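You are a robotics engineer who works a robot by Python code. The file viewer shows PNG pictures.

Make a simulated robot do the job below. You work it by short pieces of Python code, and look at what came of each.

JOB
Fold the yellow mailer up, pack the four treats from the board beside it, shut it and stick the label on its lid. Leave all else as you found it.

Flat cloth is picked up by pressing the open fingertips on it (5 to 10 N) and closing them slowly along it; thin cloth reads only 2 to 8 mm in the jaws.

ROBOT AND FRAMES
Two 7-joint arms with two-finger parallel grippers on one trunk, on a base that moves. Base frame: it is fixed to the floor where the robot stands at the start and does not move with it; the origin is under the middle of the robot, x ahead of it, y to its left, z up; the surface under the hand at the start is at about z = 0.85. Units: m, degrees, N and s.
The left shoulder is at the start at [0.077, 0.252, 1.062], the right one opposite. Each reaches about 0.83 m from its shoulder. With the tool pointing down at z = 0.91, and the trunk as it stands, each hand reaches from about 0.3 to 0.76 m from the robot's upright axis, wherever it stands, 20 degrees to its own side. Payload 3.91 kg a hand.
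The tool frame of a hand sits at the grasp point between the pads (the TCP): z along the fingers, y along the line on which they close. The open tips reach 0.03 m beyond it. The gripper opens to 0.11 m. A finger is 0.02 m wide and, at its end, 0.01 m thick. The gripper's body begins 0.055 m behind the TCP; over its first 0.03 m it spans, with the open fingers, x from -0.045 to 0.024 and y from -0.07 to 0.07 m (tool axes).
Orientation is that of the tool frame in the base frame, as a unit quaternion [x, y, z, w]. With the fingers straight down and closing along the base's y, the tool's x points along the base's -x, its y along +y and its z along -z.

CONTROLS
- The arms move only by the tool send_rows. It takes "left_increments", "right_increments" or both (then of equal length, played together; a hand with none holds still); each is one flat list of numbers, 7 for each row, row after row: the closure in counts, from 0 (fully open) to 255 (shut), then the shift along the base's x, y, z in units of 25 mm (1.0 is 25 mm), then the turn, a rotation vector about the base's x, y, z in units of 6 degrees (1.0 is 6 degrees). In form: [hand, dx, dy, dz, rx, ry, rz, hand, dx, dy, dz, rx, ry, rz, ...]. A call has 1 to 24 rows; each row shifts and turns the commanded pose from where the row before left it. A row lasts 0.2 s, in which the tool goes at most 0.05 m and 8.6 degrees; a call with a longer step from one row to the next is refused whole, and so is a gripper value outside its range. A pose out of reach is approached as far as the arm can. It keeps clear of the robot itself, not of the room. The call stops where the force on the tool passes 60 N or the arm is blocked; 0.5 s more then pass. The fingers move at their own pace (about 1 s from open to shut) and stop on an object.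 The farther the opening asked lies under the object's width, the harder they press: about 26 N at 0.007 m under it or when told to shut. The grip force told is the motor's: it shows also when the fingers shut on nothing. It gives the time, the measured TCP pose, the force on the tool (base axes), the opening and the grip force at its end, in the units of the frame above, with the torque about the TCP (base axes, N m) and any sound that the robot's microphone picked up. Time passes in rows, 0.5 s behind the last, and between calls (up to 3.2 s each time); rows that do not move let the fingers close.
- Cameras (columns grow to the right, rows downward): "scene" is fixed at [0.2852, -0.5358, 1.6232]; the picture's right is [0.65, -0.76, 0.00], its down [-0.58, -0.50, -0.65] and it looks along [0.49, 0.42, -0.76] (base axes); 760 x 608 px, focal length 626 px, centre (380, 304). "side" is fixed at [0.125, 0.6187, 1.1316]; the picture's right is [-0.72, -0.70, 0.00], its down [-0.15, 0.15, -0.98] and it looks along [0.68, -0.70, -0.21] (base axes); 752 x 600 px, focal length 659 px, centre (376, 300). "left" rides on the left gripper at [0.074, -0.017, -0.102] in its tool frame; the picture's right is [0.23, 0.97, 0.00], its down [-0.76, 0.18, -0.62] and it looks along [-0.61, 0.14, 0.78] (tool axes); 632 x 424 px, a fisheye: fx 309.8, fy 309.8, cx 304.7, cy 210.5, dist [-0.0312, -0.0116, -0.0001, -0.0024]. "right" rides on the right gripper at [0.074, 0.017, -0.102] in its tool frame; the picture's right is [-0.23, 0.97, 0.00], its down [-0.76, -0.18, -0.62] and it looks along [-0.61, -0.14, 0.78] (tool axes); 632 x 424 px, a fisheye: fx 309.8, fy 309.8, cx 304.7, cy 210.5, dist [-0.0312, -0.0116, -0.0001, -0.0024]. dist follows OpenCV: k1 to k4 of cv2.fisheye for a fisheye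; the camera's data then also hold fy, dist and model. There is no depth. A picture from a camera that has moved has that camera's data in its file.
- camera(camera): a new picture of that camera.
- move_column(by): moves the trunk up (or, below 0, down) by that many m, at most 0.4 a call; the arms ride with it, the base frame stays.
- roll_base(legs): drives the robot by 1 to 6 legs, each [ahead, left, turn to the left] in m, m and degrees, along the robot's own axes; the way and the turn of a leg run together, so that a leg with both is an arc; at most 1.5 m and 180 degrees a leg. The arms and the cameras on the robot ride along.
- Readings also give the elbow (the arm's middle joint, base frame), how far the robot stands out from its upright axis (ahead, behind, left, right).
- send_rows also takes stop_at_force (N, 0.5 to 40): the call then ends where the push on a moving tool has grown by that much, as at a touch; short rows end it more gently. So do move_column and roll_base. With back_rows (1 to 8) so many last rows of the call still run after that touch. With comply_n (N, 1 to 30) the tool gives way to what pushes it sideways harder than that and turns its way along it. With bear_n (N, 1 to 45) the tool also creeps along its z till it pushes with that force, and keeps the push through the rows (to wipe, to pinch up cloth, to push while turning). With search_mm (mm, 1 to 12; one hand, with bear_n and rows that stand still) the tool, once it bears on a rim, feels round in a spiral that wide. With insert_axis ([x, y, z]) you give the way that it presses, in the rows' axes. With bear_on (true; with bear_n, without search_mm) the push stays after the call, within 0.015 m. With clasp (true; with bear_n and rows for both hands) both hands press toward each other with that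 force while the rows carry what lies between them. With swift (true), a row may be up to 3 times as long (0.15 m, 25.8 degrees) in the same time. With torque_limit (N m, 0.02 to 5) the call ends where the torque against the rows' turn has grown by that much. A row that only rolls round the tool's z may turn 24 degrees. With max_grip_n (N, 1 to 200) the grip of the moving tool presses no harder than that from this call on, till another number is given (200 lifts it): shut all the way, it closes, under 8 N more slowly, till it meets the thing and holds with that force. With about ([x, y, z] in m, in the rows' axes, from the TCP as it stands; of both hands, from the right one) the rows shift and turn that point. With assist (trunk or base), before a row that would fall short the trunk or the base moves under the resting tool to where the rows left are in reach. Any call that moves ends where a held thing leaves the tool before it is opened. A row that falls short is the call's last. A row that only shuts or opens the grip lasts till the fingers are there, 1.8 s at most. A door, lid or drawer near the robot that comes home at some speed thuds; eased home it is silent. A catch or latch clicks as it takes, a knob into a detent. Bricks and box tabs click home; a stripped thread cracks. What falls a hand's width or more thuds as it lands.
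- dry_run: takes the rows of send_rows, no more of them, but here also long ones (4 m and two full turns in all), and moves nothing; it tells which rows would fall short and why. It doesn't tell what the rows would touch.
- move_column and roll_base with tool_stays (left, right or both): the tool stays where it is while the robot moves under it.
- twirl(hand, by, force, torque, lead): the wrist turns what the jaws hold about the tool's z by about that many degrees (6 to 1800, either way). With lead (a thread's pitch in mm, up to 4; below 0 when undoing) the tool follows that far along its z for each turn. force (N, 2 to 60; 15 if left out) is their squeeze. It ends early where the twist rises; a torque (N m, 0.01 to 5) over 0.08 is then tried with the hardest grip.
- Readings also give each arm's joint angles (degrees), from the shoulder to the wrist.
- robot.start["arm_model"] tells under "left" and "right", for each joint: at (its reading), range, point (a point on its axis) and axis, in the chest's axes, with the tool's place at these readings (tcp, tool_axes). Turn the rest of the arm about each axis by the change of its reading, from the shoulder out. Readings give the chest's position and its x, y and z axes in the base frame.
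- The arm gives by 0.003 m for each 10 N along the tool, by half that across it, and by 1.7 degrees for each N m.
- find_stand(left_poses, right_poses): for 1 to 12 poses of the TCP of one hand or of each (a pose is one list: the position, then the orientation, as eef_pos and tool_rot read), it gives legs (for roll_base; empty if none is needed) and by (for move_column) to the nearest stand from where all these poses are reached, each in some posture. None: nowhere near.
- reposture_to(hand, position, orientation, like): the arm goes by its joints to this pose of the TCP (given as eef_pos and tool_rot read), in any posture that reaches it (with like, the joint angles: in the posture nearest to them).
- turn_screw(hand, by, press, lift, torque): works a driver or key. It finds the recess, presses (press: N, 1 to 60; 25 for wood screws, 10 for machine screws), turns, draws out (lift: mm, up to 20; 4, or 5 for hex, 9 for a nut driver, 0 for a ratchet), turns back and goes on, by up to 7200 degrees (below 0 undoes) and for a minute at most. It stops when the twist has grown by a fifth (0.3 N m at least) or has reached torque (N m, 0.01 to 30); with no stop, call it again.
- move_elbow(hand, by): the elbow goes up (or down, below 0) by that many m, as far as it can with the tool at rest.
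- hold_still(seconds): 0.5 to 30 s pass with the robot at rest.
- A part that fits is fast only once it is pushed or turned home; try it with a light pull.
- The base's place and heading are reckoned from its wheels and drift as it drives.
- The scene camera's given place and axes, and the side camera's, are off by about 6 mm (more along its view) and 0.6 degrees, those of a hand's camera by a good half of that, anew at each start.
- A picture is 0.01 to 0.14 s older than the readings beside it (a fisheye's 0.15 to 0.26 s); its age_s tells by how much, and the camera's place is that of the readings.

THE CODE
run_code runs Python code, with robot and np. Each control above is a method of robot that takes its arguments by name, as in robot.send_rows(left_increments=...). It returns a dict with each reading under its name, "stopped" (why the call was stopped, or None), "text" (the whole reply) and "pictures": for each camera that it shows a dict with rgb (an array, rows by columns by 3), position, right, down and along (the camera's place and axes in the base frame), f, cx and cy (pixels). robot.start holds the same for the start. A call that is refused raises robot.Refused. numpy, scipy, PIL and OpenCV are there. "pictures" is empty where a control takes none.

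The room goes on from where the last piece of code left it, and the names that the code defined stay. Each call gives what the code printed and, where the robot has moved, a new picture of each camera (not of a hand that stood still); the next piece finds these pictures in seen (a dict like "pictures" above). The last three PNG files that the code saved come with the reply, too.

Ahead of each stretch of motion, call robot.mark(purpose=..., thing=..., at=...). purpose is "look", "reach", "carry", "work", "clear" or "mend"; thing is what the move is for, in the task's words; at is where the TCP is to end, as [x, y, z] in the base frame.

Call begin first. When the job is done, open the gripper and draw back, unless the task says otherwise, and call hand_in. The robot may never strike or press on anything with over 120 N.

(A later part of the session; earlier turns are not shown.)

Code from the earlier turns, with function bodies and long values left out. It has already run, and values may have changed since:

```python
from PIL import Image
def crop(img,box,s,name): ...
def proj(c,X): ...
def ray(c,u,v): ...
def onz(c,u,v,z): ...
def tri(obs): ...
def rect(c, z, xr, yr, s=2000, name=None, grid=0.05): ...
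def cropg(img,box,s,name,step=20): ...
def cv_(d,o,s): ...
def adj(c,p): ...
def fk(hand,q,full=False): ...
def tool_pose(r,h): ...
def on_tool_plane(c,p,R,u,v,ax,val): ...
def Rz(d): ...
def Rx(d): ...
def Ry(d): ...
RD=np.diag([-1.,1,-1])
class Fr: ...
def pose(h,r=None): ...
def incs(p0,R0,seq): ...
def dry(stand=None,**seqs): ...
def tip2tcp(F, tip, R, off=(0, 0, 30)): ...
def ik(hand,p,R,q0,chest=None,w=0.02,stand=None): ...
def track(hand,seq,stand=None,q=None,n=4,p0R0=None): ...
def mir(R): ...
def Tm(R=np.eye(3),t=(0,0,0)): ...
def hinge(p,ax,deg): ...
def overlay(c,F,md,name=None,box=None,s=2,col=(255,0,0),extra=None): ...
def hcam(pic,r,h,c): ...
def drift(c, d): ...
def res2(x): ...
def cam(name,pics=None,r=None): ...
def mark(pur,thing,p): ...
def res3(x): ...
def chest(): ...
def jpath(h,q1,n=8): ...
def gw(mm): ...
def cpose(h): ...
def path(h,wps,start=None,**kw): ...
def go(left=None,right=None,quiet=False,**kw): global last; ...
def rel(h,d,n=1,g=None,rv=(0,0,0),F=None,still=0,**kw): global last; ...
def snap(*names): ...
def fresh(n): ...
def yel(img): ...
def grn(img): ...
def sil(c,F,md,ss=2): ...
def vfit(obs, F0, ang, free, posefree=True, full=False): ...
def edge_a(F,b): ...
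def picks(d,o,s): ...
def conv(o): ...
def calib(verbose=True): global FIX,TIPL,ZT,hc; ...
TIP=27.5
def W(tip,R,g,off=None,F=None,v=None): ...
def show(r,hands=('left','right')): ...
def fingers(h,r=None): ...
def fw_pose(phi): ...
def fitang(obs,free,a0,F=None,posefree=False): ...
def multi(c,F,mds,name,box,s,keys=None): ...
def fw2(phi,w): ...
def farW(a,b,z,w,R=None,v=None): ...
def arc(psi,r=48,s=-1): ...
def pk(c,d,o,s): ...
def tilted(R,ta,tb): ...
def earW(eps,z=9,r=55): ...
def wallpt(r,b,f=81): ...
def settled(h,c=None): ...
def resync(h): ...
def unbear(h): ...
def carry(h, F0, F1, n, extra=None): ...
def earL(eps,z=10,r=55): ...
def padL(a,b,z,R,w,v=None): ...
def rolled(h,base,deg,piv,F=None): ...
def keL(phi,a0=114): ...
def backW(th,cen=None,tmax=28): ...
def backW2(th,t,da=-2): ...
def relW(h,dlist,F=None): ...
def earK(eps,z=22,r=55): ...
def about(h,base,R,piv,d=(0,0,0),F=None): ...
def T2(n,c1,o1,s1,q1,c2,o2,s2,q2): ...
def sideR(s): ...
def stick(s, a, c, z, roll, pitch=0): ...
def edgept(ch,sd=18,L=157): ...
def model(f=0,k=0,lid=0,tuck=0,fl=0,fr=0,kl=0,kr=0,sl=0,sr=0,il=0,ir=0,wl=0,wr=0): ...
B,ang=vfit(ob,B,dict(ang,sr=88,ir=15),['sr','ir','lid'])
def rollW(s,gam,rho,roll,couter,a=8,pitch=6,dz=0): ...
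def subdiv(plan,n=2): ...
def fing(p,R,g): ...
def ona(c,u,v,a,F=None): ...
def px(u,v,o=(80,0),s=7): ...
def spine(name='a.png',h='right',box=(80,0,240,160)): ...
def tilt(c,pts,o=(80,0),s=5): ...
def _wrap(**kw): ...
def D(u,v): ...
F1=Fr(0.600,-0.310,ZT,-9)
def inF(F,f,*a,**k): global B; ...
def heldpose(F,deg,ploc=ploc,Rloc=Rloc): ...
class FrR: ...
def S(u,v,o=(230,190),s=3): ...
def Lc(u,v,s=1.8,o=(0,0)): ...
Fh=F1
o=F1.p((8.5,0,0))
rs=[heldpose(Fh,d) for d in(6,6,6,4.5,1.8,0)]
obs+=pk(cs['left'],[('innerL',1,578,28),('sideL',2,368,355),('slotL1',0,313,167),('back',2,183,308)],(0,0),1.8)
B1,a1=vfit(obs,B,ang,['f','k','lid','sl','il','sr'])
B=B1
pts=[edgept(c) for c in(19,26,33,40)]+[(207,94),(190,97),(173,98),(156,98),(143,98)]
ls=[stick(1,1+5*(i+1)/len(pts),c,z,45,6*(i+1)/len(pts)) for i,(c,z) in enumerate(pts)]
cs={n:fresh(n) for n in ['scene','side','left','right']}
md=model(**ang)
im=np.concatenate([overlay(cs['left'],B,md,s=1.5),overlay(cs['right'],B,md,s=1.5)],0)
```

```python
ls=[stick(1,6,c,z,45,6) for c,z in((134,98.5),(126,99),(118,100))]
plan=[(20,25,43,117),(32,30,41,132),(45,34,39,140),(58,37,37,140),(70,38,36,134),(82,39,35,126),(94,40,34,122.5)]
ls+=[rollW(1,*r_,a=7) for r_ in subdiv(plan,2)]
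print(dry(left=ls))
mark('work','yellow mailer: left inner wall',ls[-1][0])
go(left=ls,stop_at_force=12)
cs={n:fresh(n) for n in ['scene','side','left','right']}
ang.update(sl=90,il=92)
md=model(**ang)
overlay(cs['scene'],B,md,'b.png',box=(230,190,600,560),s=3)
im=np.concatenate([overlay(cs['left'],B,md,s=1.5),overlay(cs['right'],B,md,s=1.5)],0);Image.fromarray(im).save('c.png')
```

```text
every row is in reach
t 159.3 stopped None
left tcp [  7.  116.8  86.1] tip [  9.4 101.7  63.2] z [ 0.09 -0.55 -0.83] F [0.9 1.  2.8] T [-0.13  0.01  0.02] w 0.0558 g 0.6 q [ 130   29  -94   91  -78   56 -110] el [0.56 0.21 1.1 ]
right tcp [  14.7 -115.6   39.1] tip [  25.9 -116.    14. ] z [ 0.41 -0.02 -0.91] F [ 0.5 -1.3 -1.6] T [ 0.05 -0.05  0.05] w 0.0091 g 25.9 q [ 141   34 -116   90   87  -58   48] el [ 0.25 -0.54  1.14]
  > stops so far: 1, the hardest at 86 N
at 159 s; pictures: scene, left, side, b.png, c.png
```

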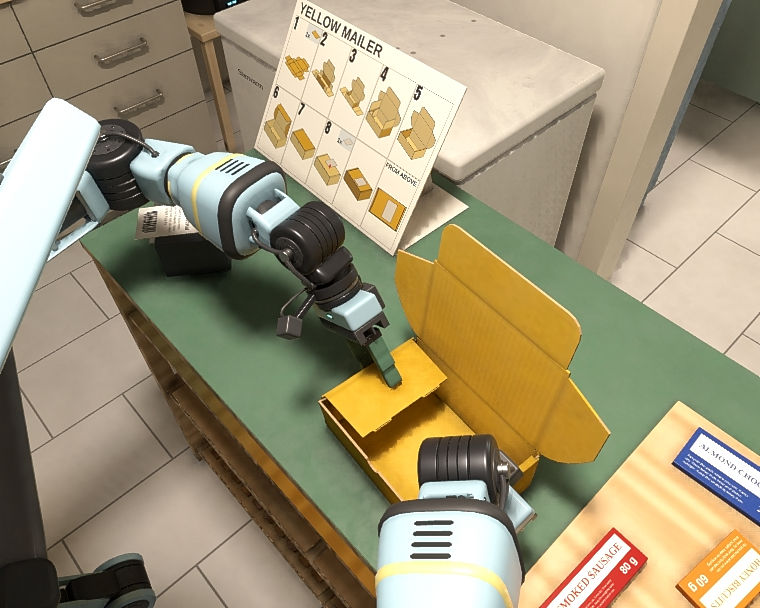

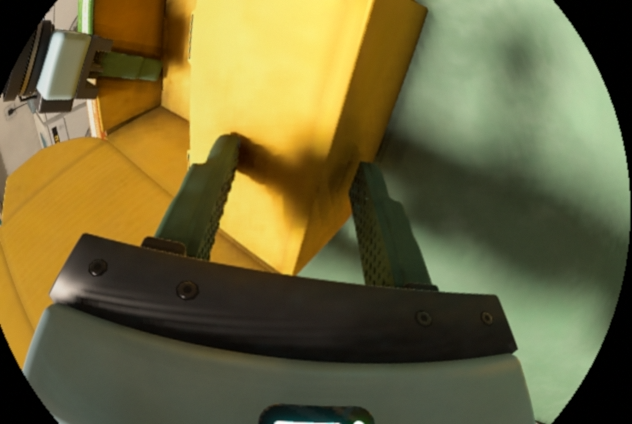

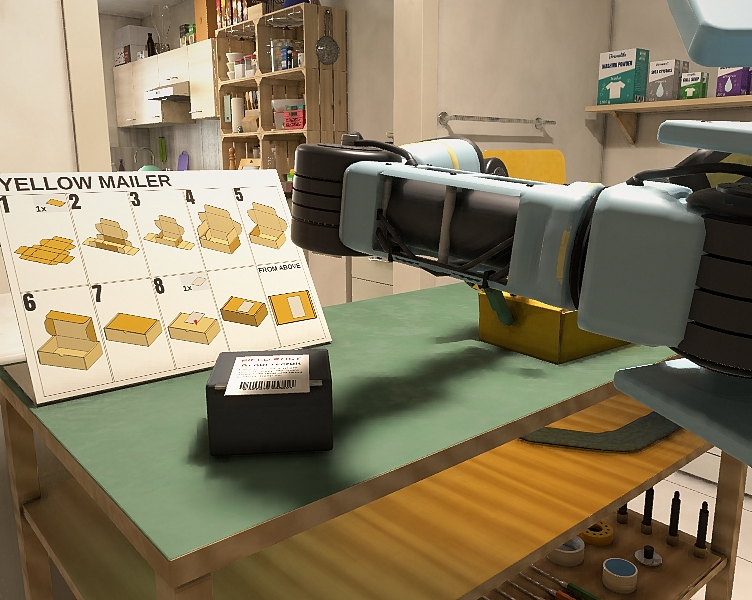

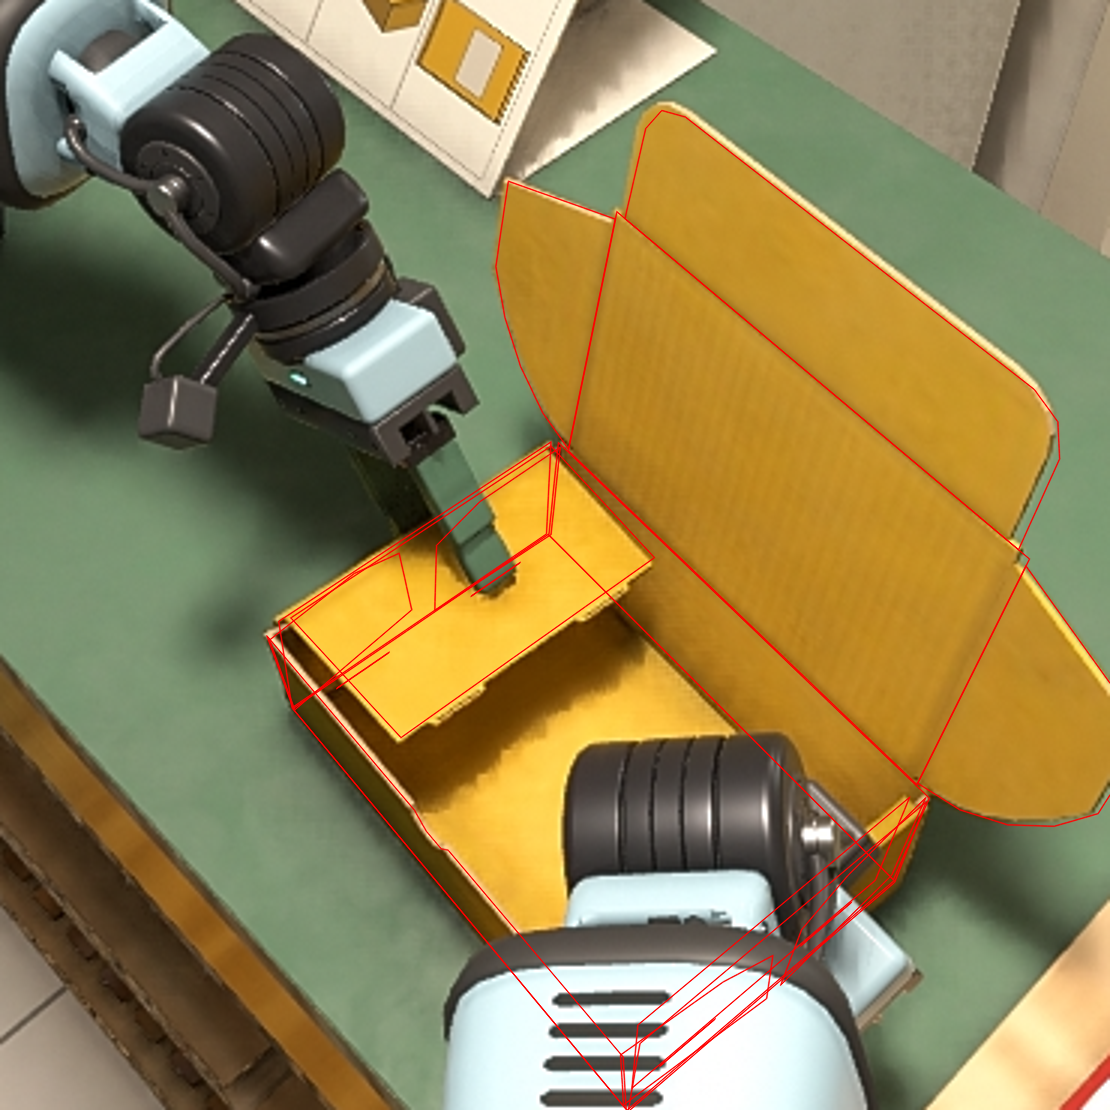

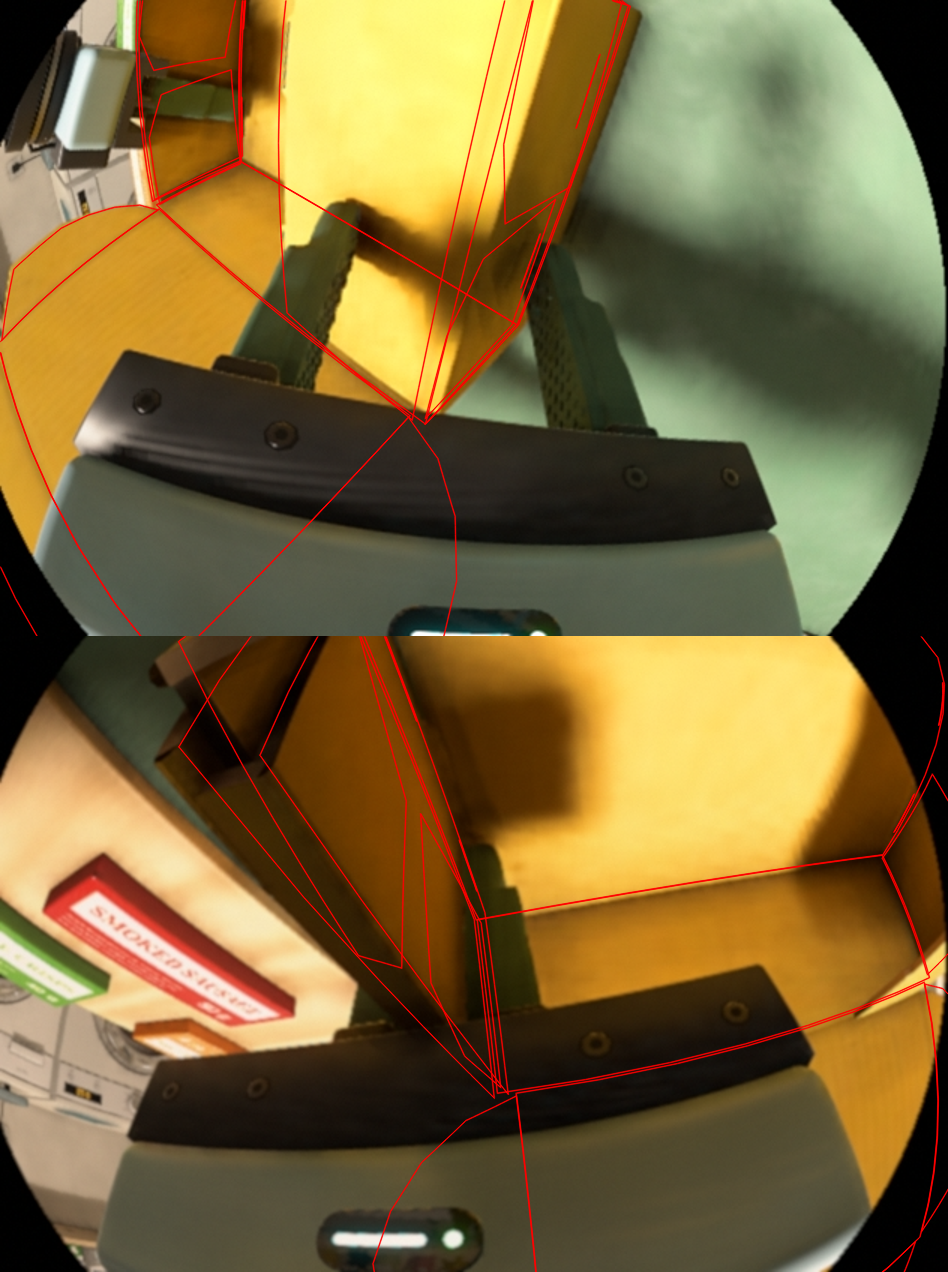

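```python
def rollW2(s,gam,rho,roll,couter,a,pitch):
    gr=np.radians(gam);c=115.3-rho*np.sin(gr)+4*np.cos(gr);z=78.5+rho*np.cos(gr)+4*np.sin(gr)
    R=Rx(-s*roll)@Ry(-pitch)@RD
    w=float(np.clip((couter-c)/np.cos(np.radians(roll))-2,0,105))
    return W((a,s*c,z),R,gw(w),(0,-s*(w/2+1),TIP))
plan=[(94,40,34,122.5,7,7),(113,43,30,122.5,11,11),(135,49,21,122,18,16),(155,55,11,121.7,25,21),(167,58,4,121.5,29,24),(173,59,0,121.3,31,25)]
ls=[rollW2(1,*r_) for r_ in subdiv(plan,3)[1:]]
for s_ in ls: print(B.inv(s_[0]).round(1),round((1-s_[2]/255)*110,1),fing(*s_[:3]).round(1).tolist())
print(dry(left=ls))
mark('work','yellow mailer: left inner wall',ls[-1][0])
go(left=ls,stop_at_force=25)
im=spine('a.png','left',(380,0,580,180))
```

```text
[  4.3 113.1  82.5] 55.2 [[8.3, 122.5, 44.2], [8.3, 74.3, 75.1]]
[  5.  112.3  78.7] 54.8 [[9.7, 122.5, 40.7], [9.7, 74.0, 70.3]]
[  5.8 111.8  74.8] 53.9 [[11.0, 122.5, 37.4], [11.0, 74.1, 65.4]]
[  7.3 110.6  70.9] 51.8 [[13.3, 122.3, 34.8], [13.3, 74.4, 59.2]]
[  8.9 109.7  66.9] 48.7 [[15.7, 122.1, 32.3], [15.7, 75.7, 52.9]]
[ 10.4 109.4  62.9] 45.3 [[18.0, 122.0, 29.7], [18.0, 77.8, 46.7]]
[ 12.  109.2  59.4] 41.4 [[20.3, 121.9, 27.8], [20.3, 80.5, 41.0]]
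[ 13.6 109.4  55.8] 37.1 [[22.7, 121.9, 25.8], [22.7, 84.0, 35.5]]
[ 15.1 110.   52.3] 31.9 [[25.0, 121.7, 23.9], [25.0, 88.4, 30.3]]
[ 16.  110.4  50.6] 28.5 [[26.3, 121.6, 23.1], [26.3, 91.5, 27.7]]
[ 16.9 111.   48.8] 25.0 [[27.7, 121.6, 22.2], [27.7, 94.8, 25.2]]
[ 17.8 111.7  47.1] 21.1 [[29.0, 121.5, 21.3], [29.0, 98.4, 22.9]]
[ 18.3 112.   46.5] 19.4 [[29.7, 121.5, 21.0], [29.7, 100.1, 22.0]]
[ 18.9 112.4  45.9] 17.3 [[30.3, 121.4, 20.7], [30.3, 102.1, 21.2]]
[ 19.4 112.7  45.4] 15.1 [[31.0, 121.3, 20.4], [31.0, 104.2, 20.4]]
every row is in reach
t 162.7 stopped None
left tcp [ 19.5 112.1  50.3] tip [ 31.2 111.7  25.4] z [ 0.42 -0.01 -0.91] F [-5.1 -4.1  9.1] T [-0.85  0.03 -0.29] w 0.0198 g 16.4 q [ 139   12 -111   88  -98   71  -90] el [0.54 0.11 1.15]
right tcp [  16.4 -113.6   38.1] tip [  27.5 -114.1   12.9] z [ 0.4  -0.02 -0.92] F [ 2.9  3.3 -3. ] T [ 0.15  0.03 -0.29] w 0.0091 g 26.1 q [ 140   34 -116   90   87  -58   49] el [ 0.26 -0.53  1.14]
  > stops so far: 1, the hardest at 86 N
at 163 s; pictures: scene, left, side, a.png
```

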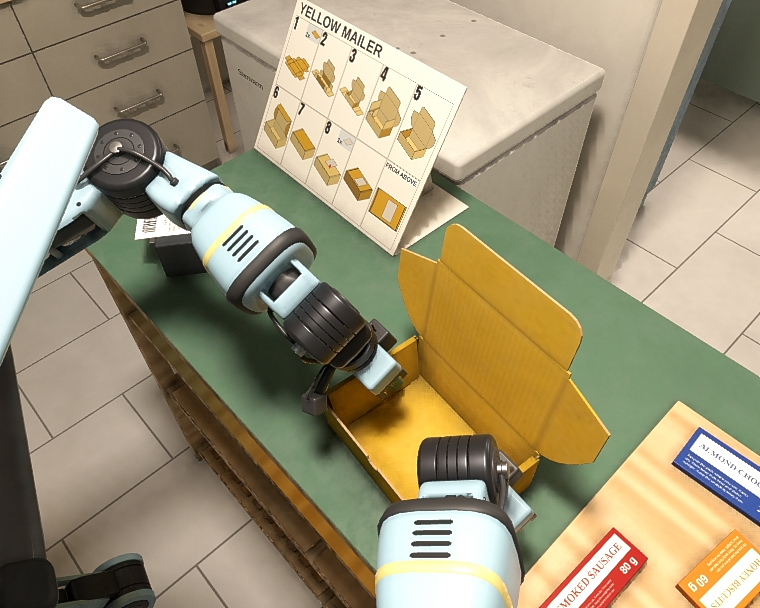

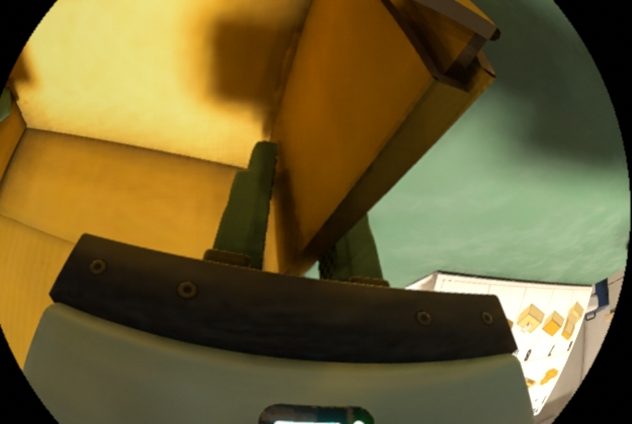

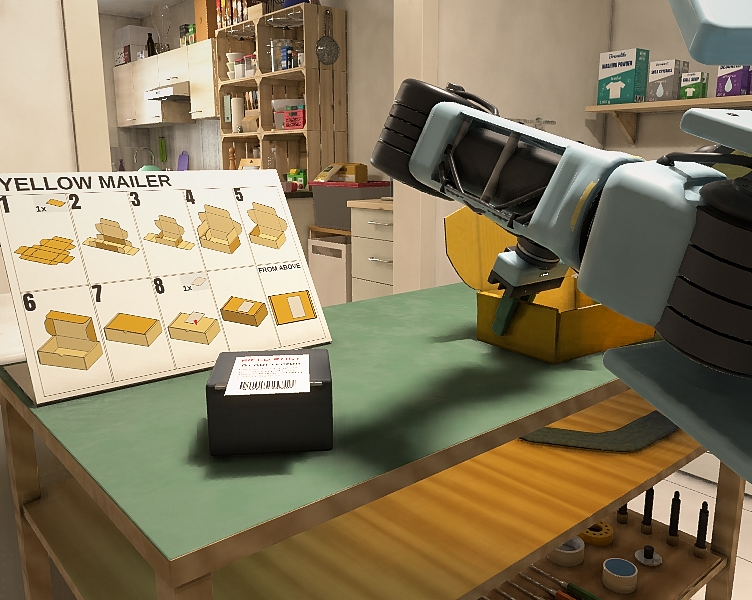

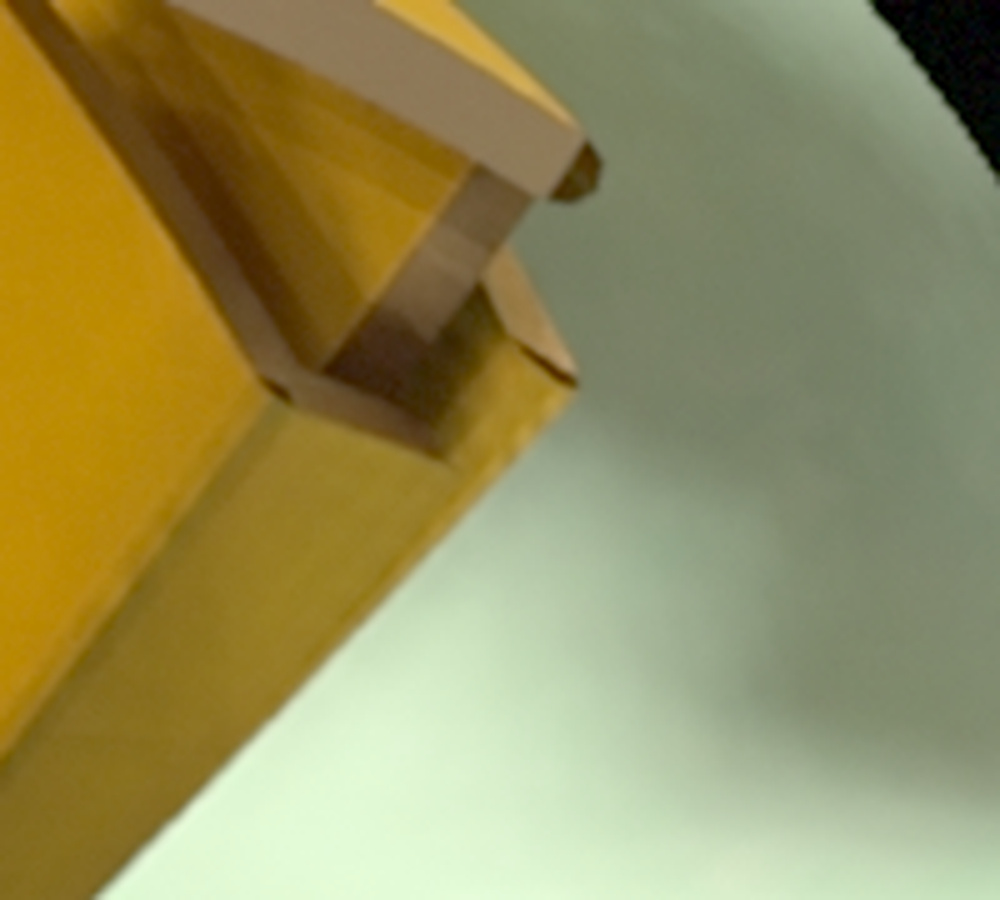

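```python
Rq=Ry(-25)@RD
ls=[W((31,113,24),Rq,gw(11)),W((31,114.5,24),Rq,gw(9)),W((31,115.3,24),Rq,gw(7.5)),W((31,115.3,24),Rq,gw(7.5)),W((31,115.3,24),Rq,gw(7.5))]
mark('work','yellow mailer: left inner wall tabs',ls[-1][0])
go(left=ls)
im=spine('a.png','left',(380,0,580,180));crop(im,(230,0,370,160),5,'b.png')
```

```text
t 164.2 stopped None
left tcp [ 19.6 115.9  50.7] tip [ 31.5 115.8  25.9] z [ 0.43 -0.01 -0.9 ] F [-3.3 -2.4  4.4] T [-0.43 -0.24 -0.58] w 0.0096 g 16.3 q [ 140   12 -111   88  -98   72  -90] el [0.55 0.11 1.15]
right tcp [  16.9 -113.7   37.8] tip [  27.9 -114.2   12.6] z [ 0.4  -0.02 -0.92] F [ 3.9  1.3 -0.9] T [ 0.12  0.05 -0.37] w 0.0091 g 26.1 q [ 140   34 -116   90   87  -58   49] el [ 0.26 -0.53  1.14]
  > stops so far: 1, the hardest at 86 N
at 164 s; pictures: scene, left, side, a.png, b.png
```

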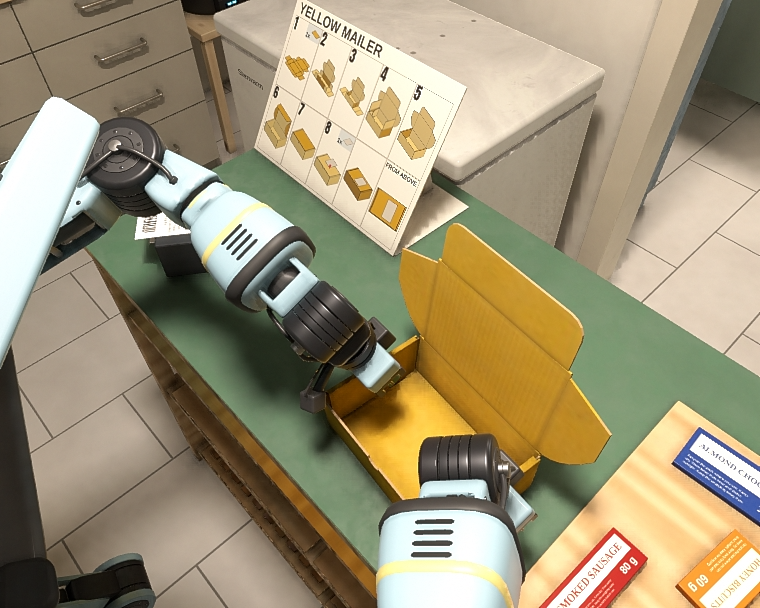

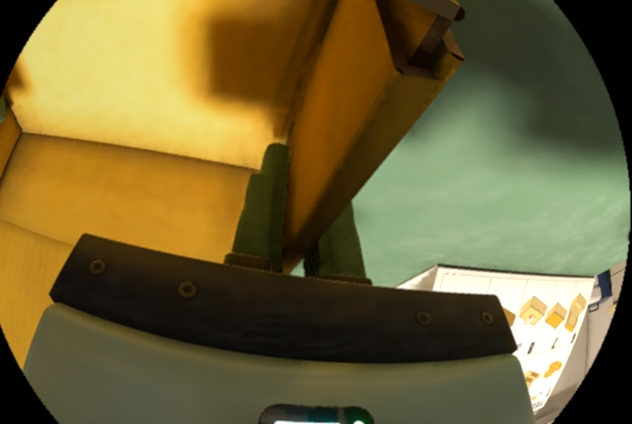

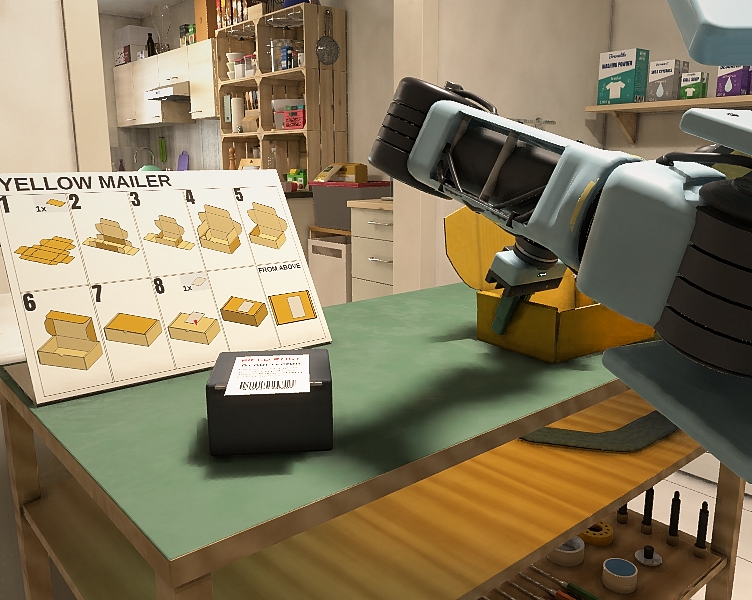

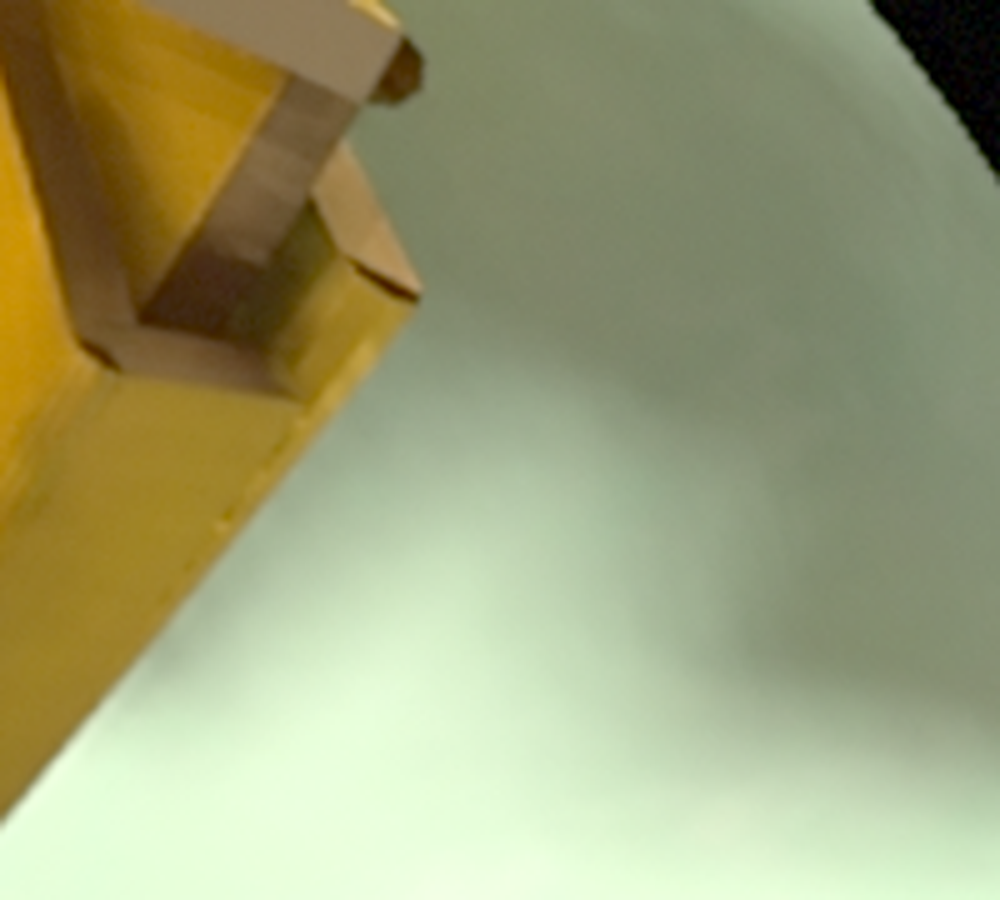

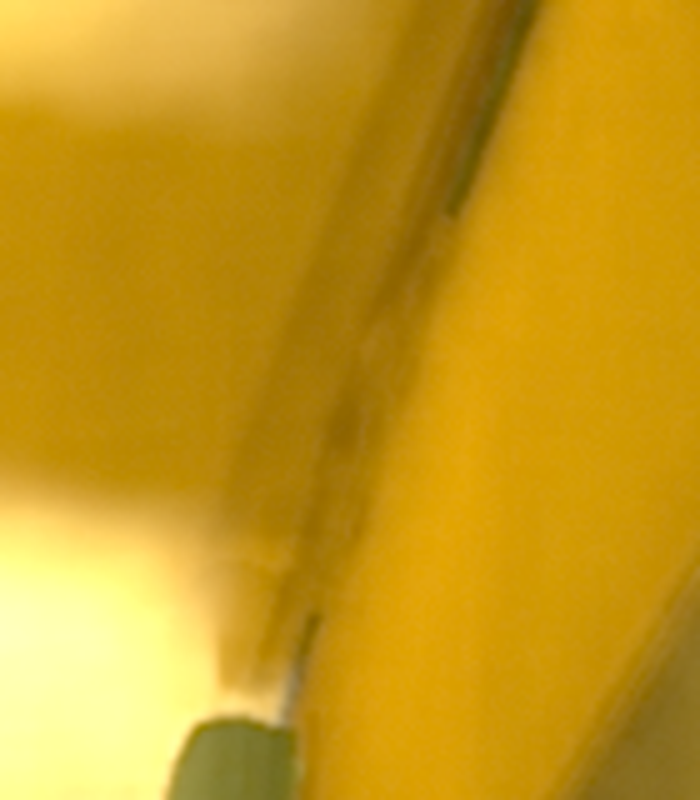

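```python
mark('work','yellow mailer: press left inner wall top down',W((31,115.3,9),Rq,0)[0])
rel('left',(0,0.5,-31),n=6,still=2,max_grip_n=10)
im=spine('a.png','left',(380,0,580,180))
rel('left',(0,0,5),n=1,g=gw(15),still=3,max_grip_n=200)
im=spine('b.png','left',(380,0,580,180));crop(im,(230,0,370,160),5,'c.png')
```

```text
SOUND> heard: click, click
t 165.9 stopped None
left tcp [ 21.  116.8  32.3] tip [ 32.5 116.6   7.3] z [ 0.42 -0.01 -0.91] F [-2.6 -0.1 29. ] T [-0.35  0.66 -0.42] w 0.0101 g 8.3 q [ 138   12 -112   87  -99   71  -90] el [0.55 0.11 1.14]
  > heard: click, click
  > stops so far: 1, the hardest at 86 N
t 166.8 stopped None
left tcp [ 20.7 118.3  32.8] tip [ 32.  118.5   7.7] z [ 0.41  0.01 -0.91] F [-3.3  1.9 21.5] T [-0.13  0.79 -0.2 ] w 0.0151 g 0.3 q [ 138   12 -111   87  -99   71  -90] el [0.55 0.11 1.14]
  > stops so far: 1, the hardest at 86 N
at 167 s; pictures: scene, left, side, a.png, b.png, c.png
```

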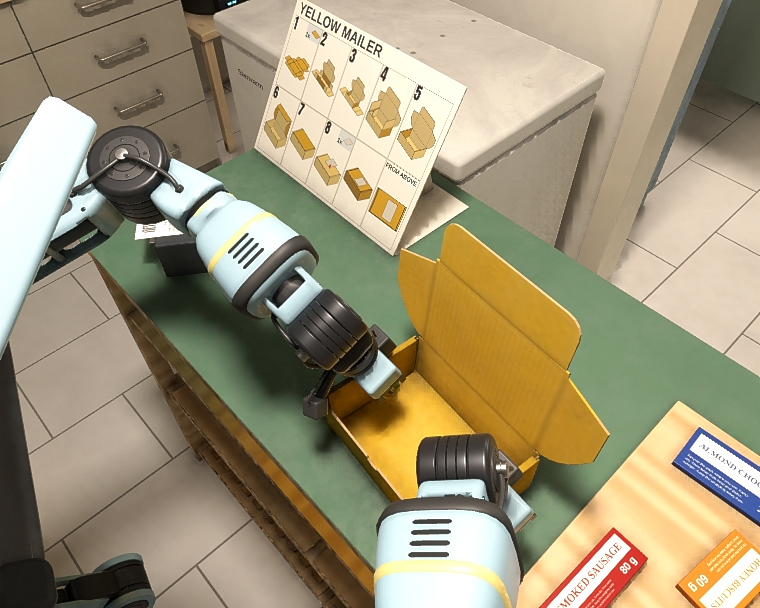

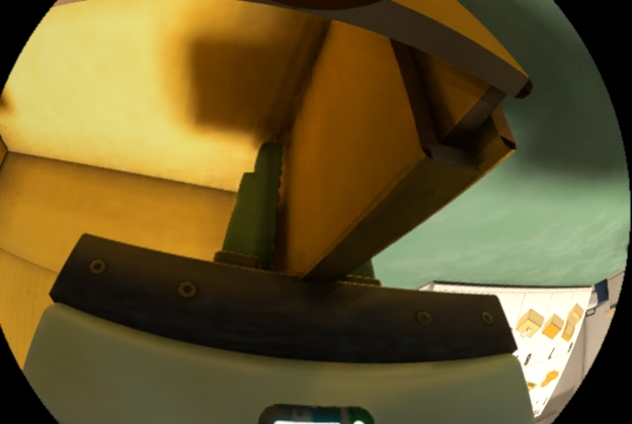

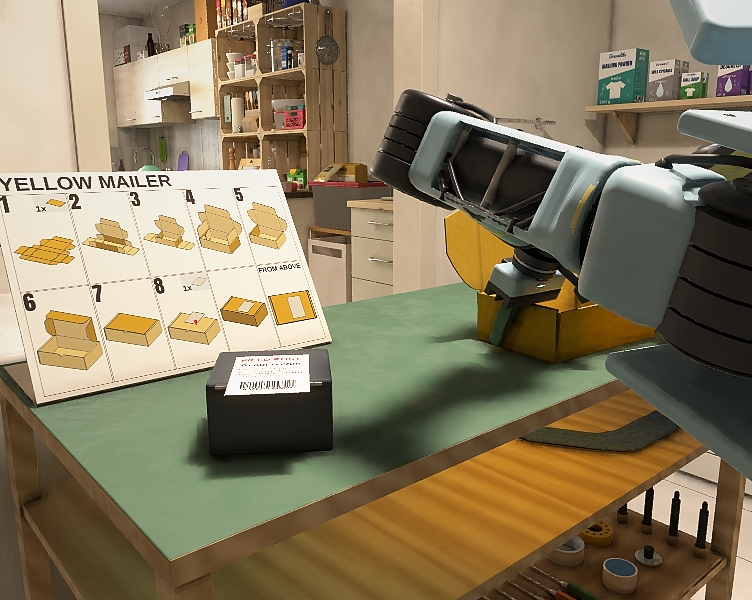

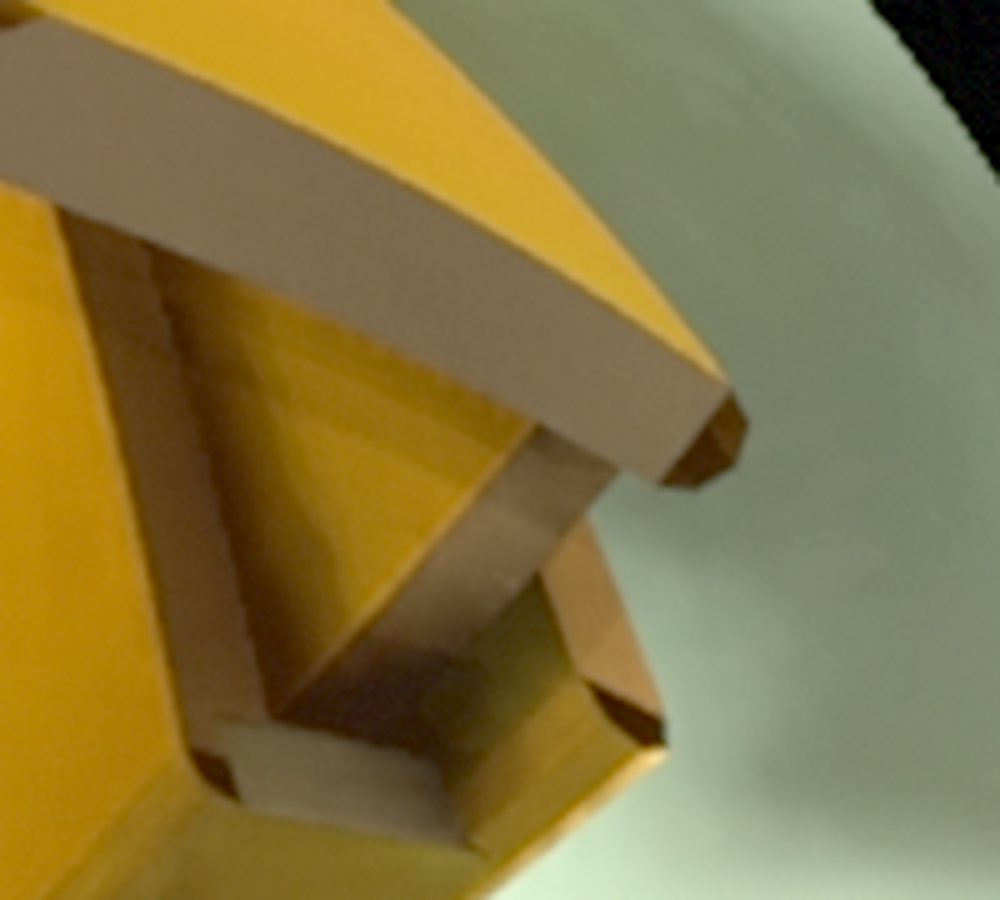

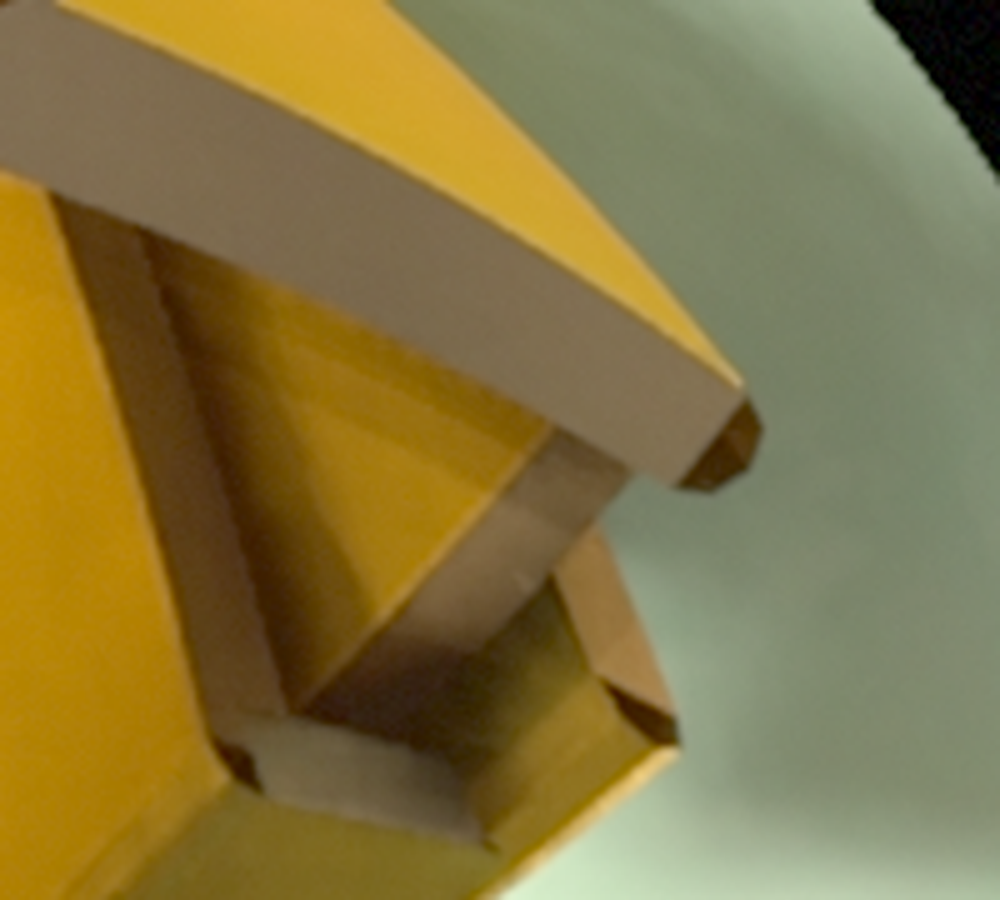

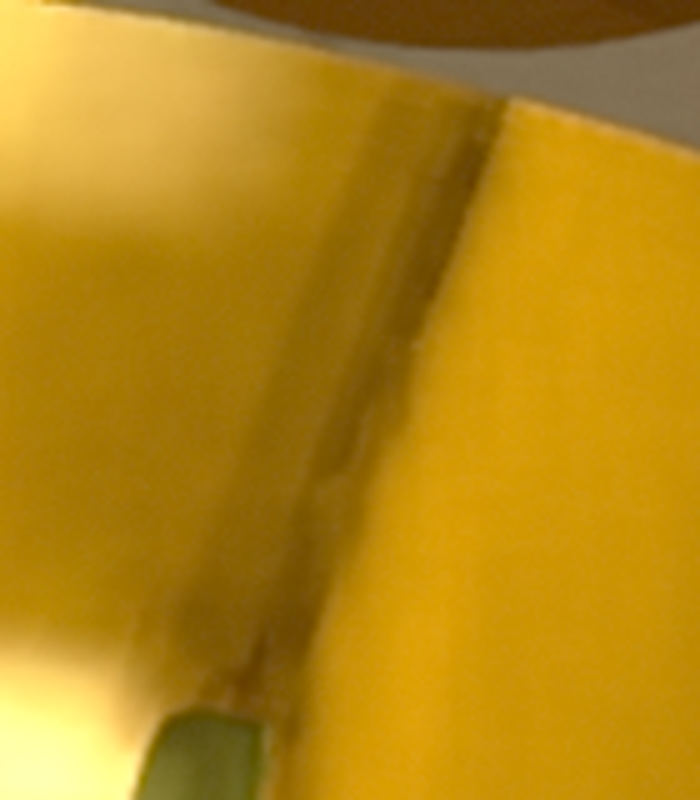

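```python
cl=fresh('left')
def tilt2(c,pts,o,s,a_):
    P_=[ona(c,*px(*uv,o=o,s=s),a_) for uv in pts]
    for i in range(0,len(P_),2):
        d=P_[i+1]-P_[i];print(P_[i].round(1),P_[i+1].round(1),np.degrees(np.arctan2(d[2],abs(d[1]))).round(1),np.linalg.norm(d).round(1))
tilt2(cl,[(440,765),(290,715),(488,845),(260,792)],(380,0),5,-73)
print(B.inv(cl['position']))
im=spine('a.png','right',(80,0,240,160));crop(im,(210,0,350,160),5,'b.png')
print(B.inv(fresh('right')['position']))
```

```text
[-73.  121.1  75. ] [-73.  117.7  75.1] 1.4 3.4
[-73.  121.9  76.6] [-73.  116.8  77.1] 5.7 5.2
[-88.93635858 104.33872337  92.0080479 ]
[-91.30020763 -93.72171082 105.22330997]
at 167 s; pictures: a.png, b.png
```

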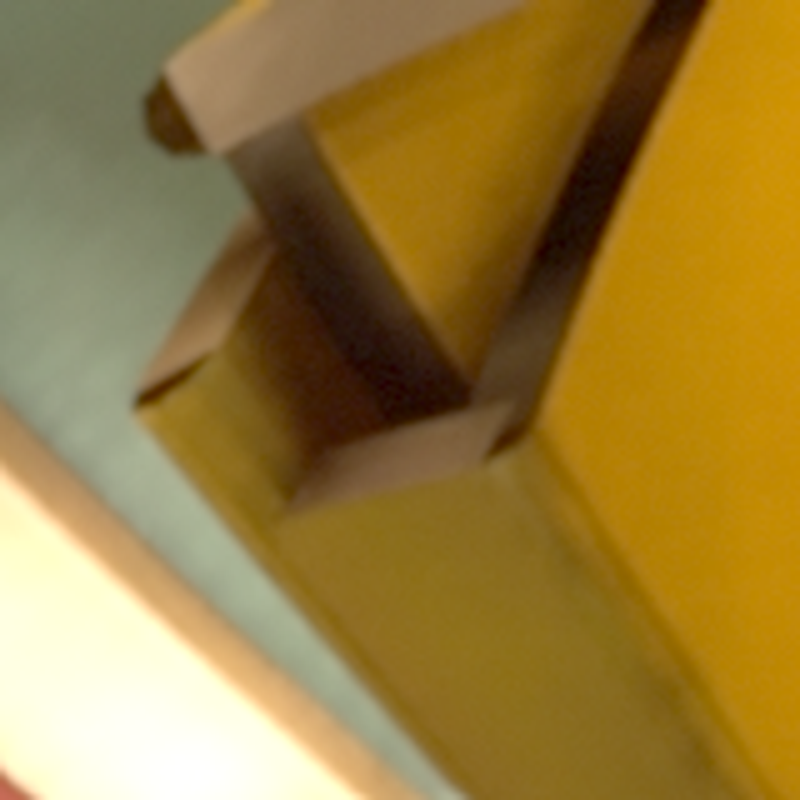

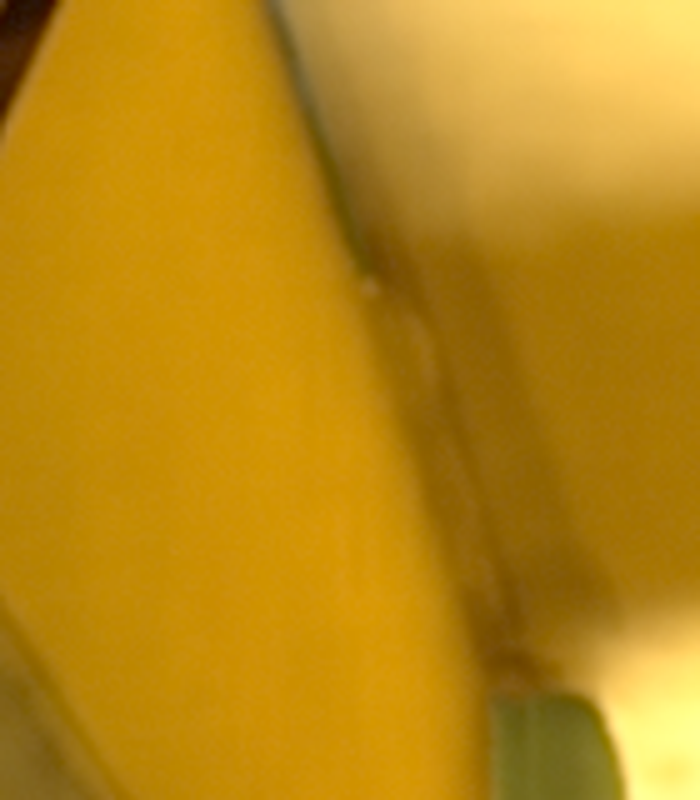

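```python
cr=fresh('right')
print('left');tilt2(cl,[(680,485),(50,192),(745,393),(60,5)],(380,0),5,-83);tilt2(cl,[(488,845),(260,792),(440,765),(290,715)],(380,0),5,-73)
print('right');tilt2(cr,[(215,150),(520,0),(165,72),(275,0)],(80,0),5,-83);tilt2(cr,[(285,515),(485,462),(330,450),(500,402)],(80,0),5,-73)
im=fresh('left')['rgb'][60:220,0:100];im=np.clip((im/255)**0.7*255,0,255).astype(np.uint8)
Image.fromarray(im).resize((500,800),Image.BICUBIC).save('c.png')
```

```text
left
[-83.  115.9  80. ] [-83.  108.2  80. ] 0.6 7.7
[-83.  119.5  76. ] [-83.  109.   74.8] -6.5 10.6
[-73.  121.9  76.6] [-73.  116.8  77.1] 5.7 5.2
[-73.  121.1  75. ] [-73.  117.7  75.1] 1.4 3.4
right
[ -83. -115.   73.] [ -83.  -106.1   74.1] 7.0 9.0
[ -83.  -125.    57.6] [ -83.  -120.3   57.1] -6.3 4.8
[ -73.  -118.7   74.9] [ -73.  -111.6   76.5] 12.7 7.2
[ -73.  -117.8   72.6] [ -73.  -111.8   74. ] 12.7 6.2
at 167 s; pictures: c.png
```

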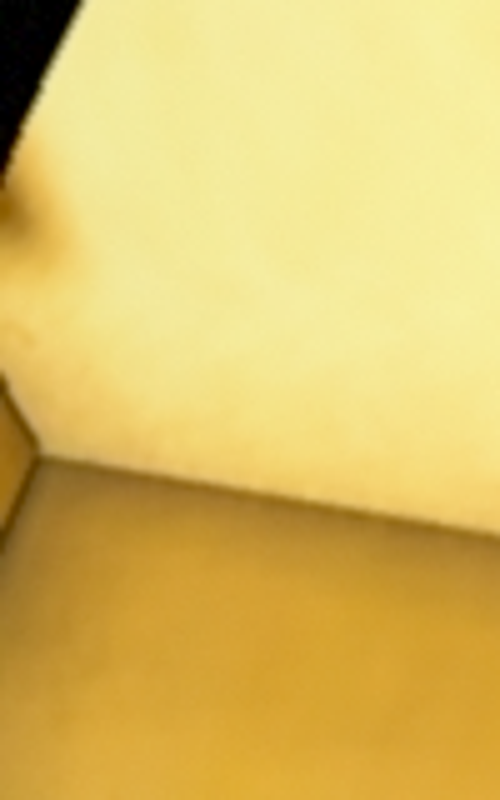

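```python
mark('work','yellow mailer: press right inner wall top down',W((29,-115,9),Rq,0)[0])
rel('right',(0,0,-25),n=4,rv=(0,-2,0),still=2,max_grip_n=7)
im=spine('a.png','right',(50,0,250,180))
rel('right',(0,-1.5,3),n=1,g=gw(15),still=3,max_grip_n=200)
im=spine('b.png','right',(50,0,250,180));crop(im,(210,0,350,160),5,'c.png')
```

```text
t 168.3 stopped None
right tcp [  14.6 -114.3   34.3] tip [  26.2 -114.8    9.3] z [ 0.42 -0.02 -0.91] F [ 6.4 -1.9 33.5] T [-0.03  1.39 -0.32] w 0.0094 g 7.9 q [ 140   34 -116   91   85  -57   50] el [ 0.26 -0.53  1.14]
  > stops so far: 1, the hardest at 86 N
t 169.1 stopped None
right tcp [  14.4 -114.    33.9] tip [  25.8 -114.3    8.9] z [ 0.42 -0.01 -0.91] F [ 6.7  0.6 25.2] T [ 0.03  1.43 -0.15] w 0.0157 g 0.1 q [ 139   34 -116   91   85  -57   49] el [ 0.25 -0.54  1.13]
  > stops so far: 1, the hardest at 86 N
at 169 s; pictures: scene, right, side, a.png, b.png, c.png
```

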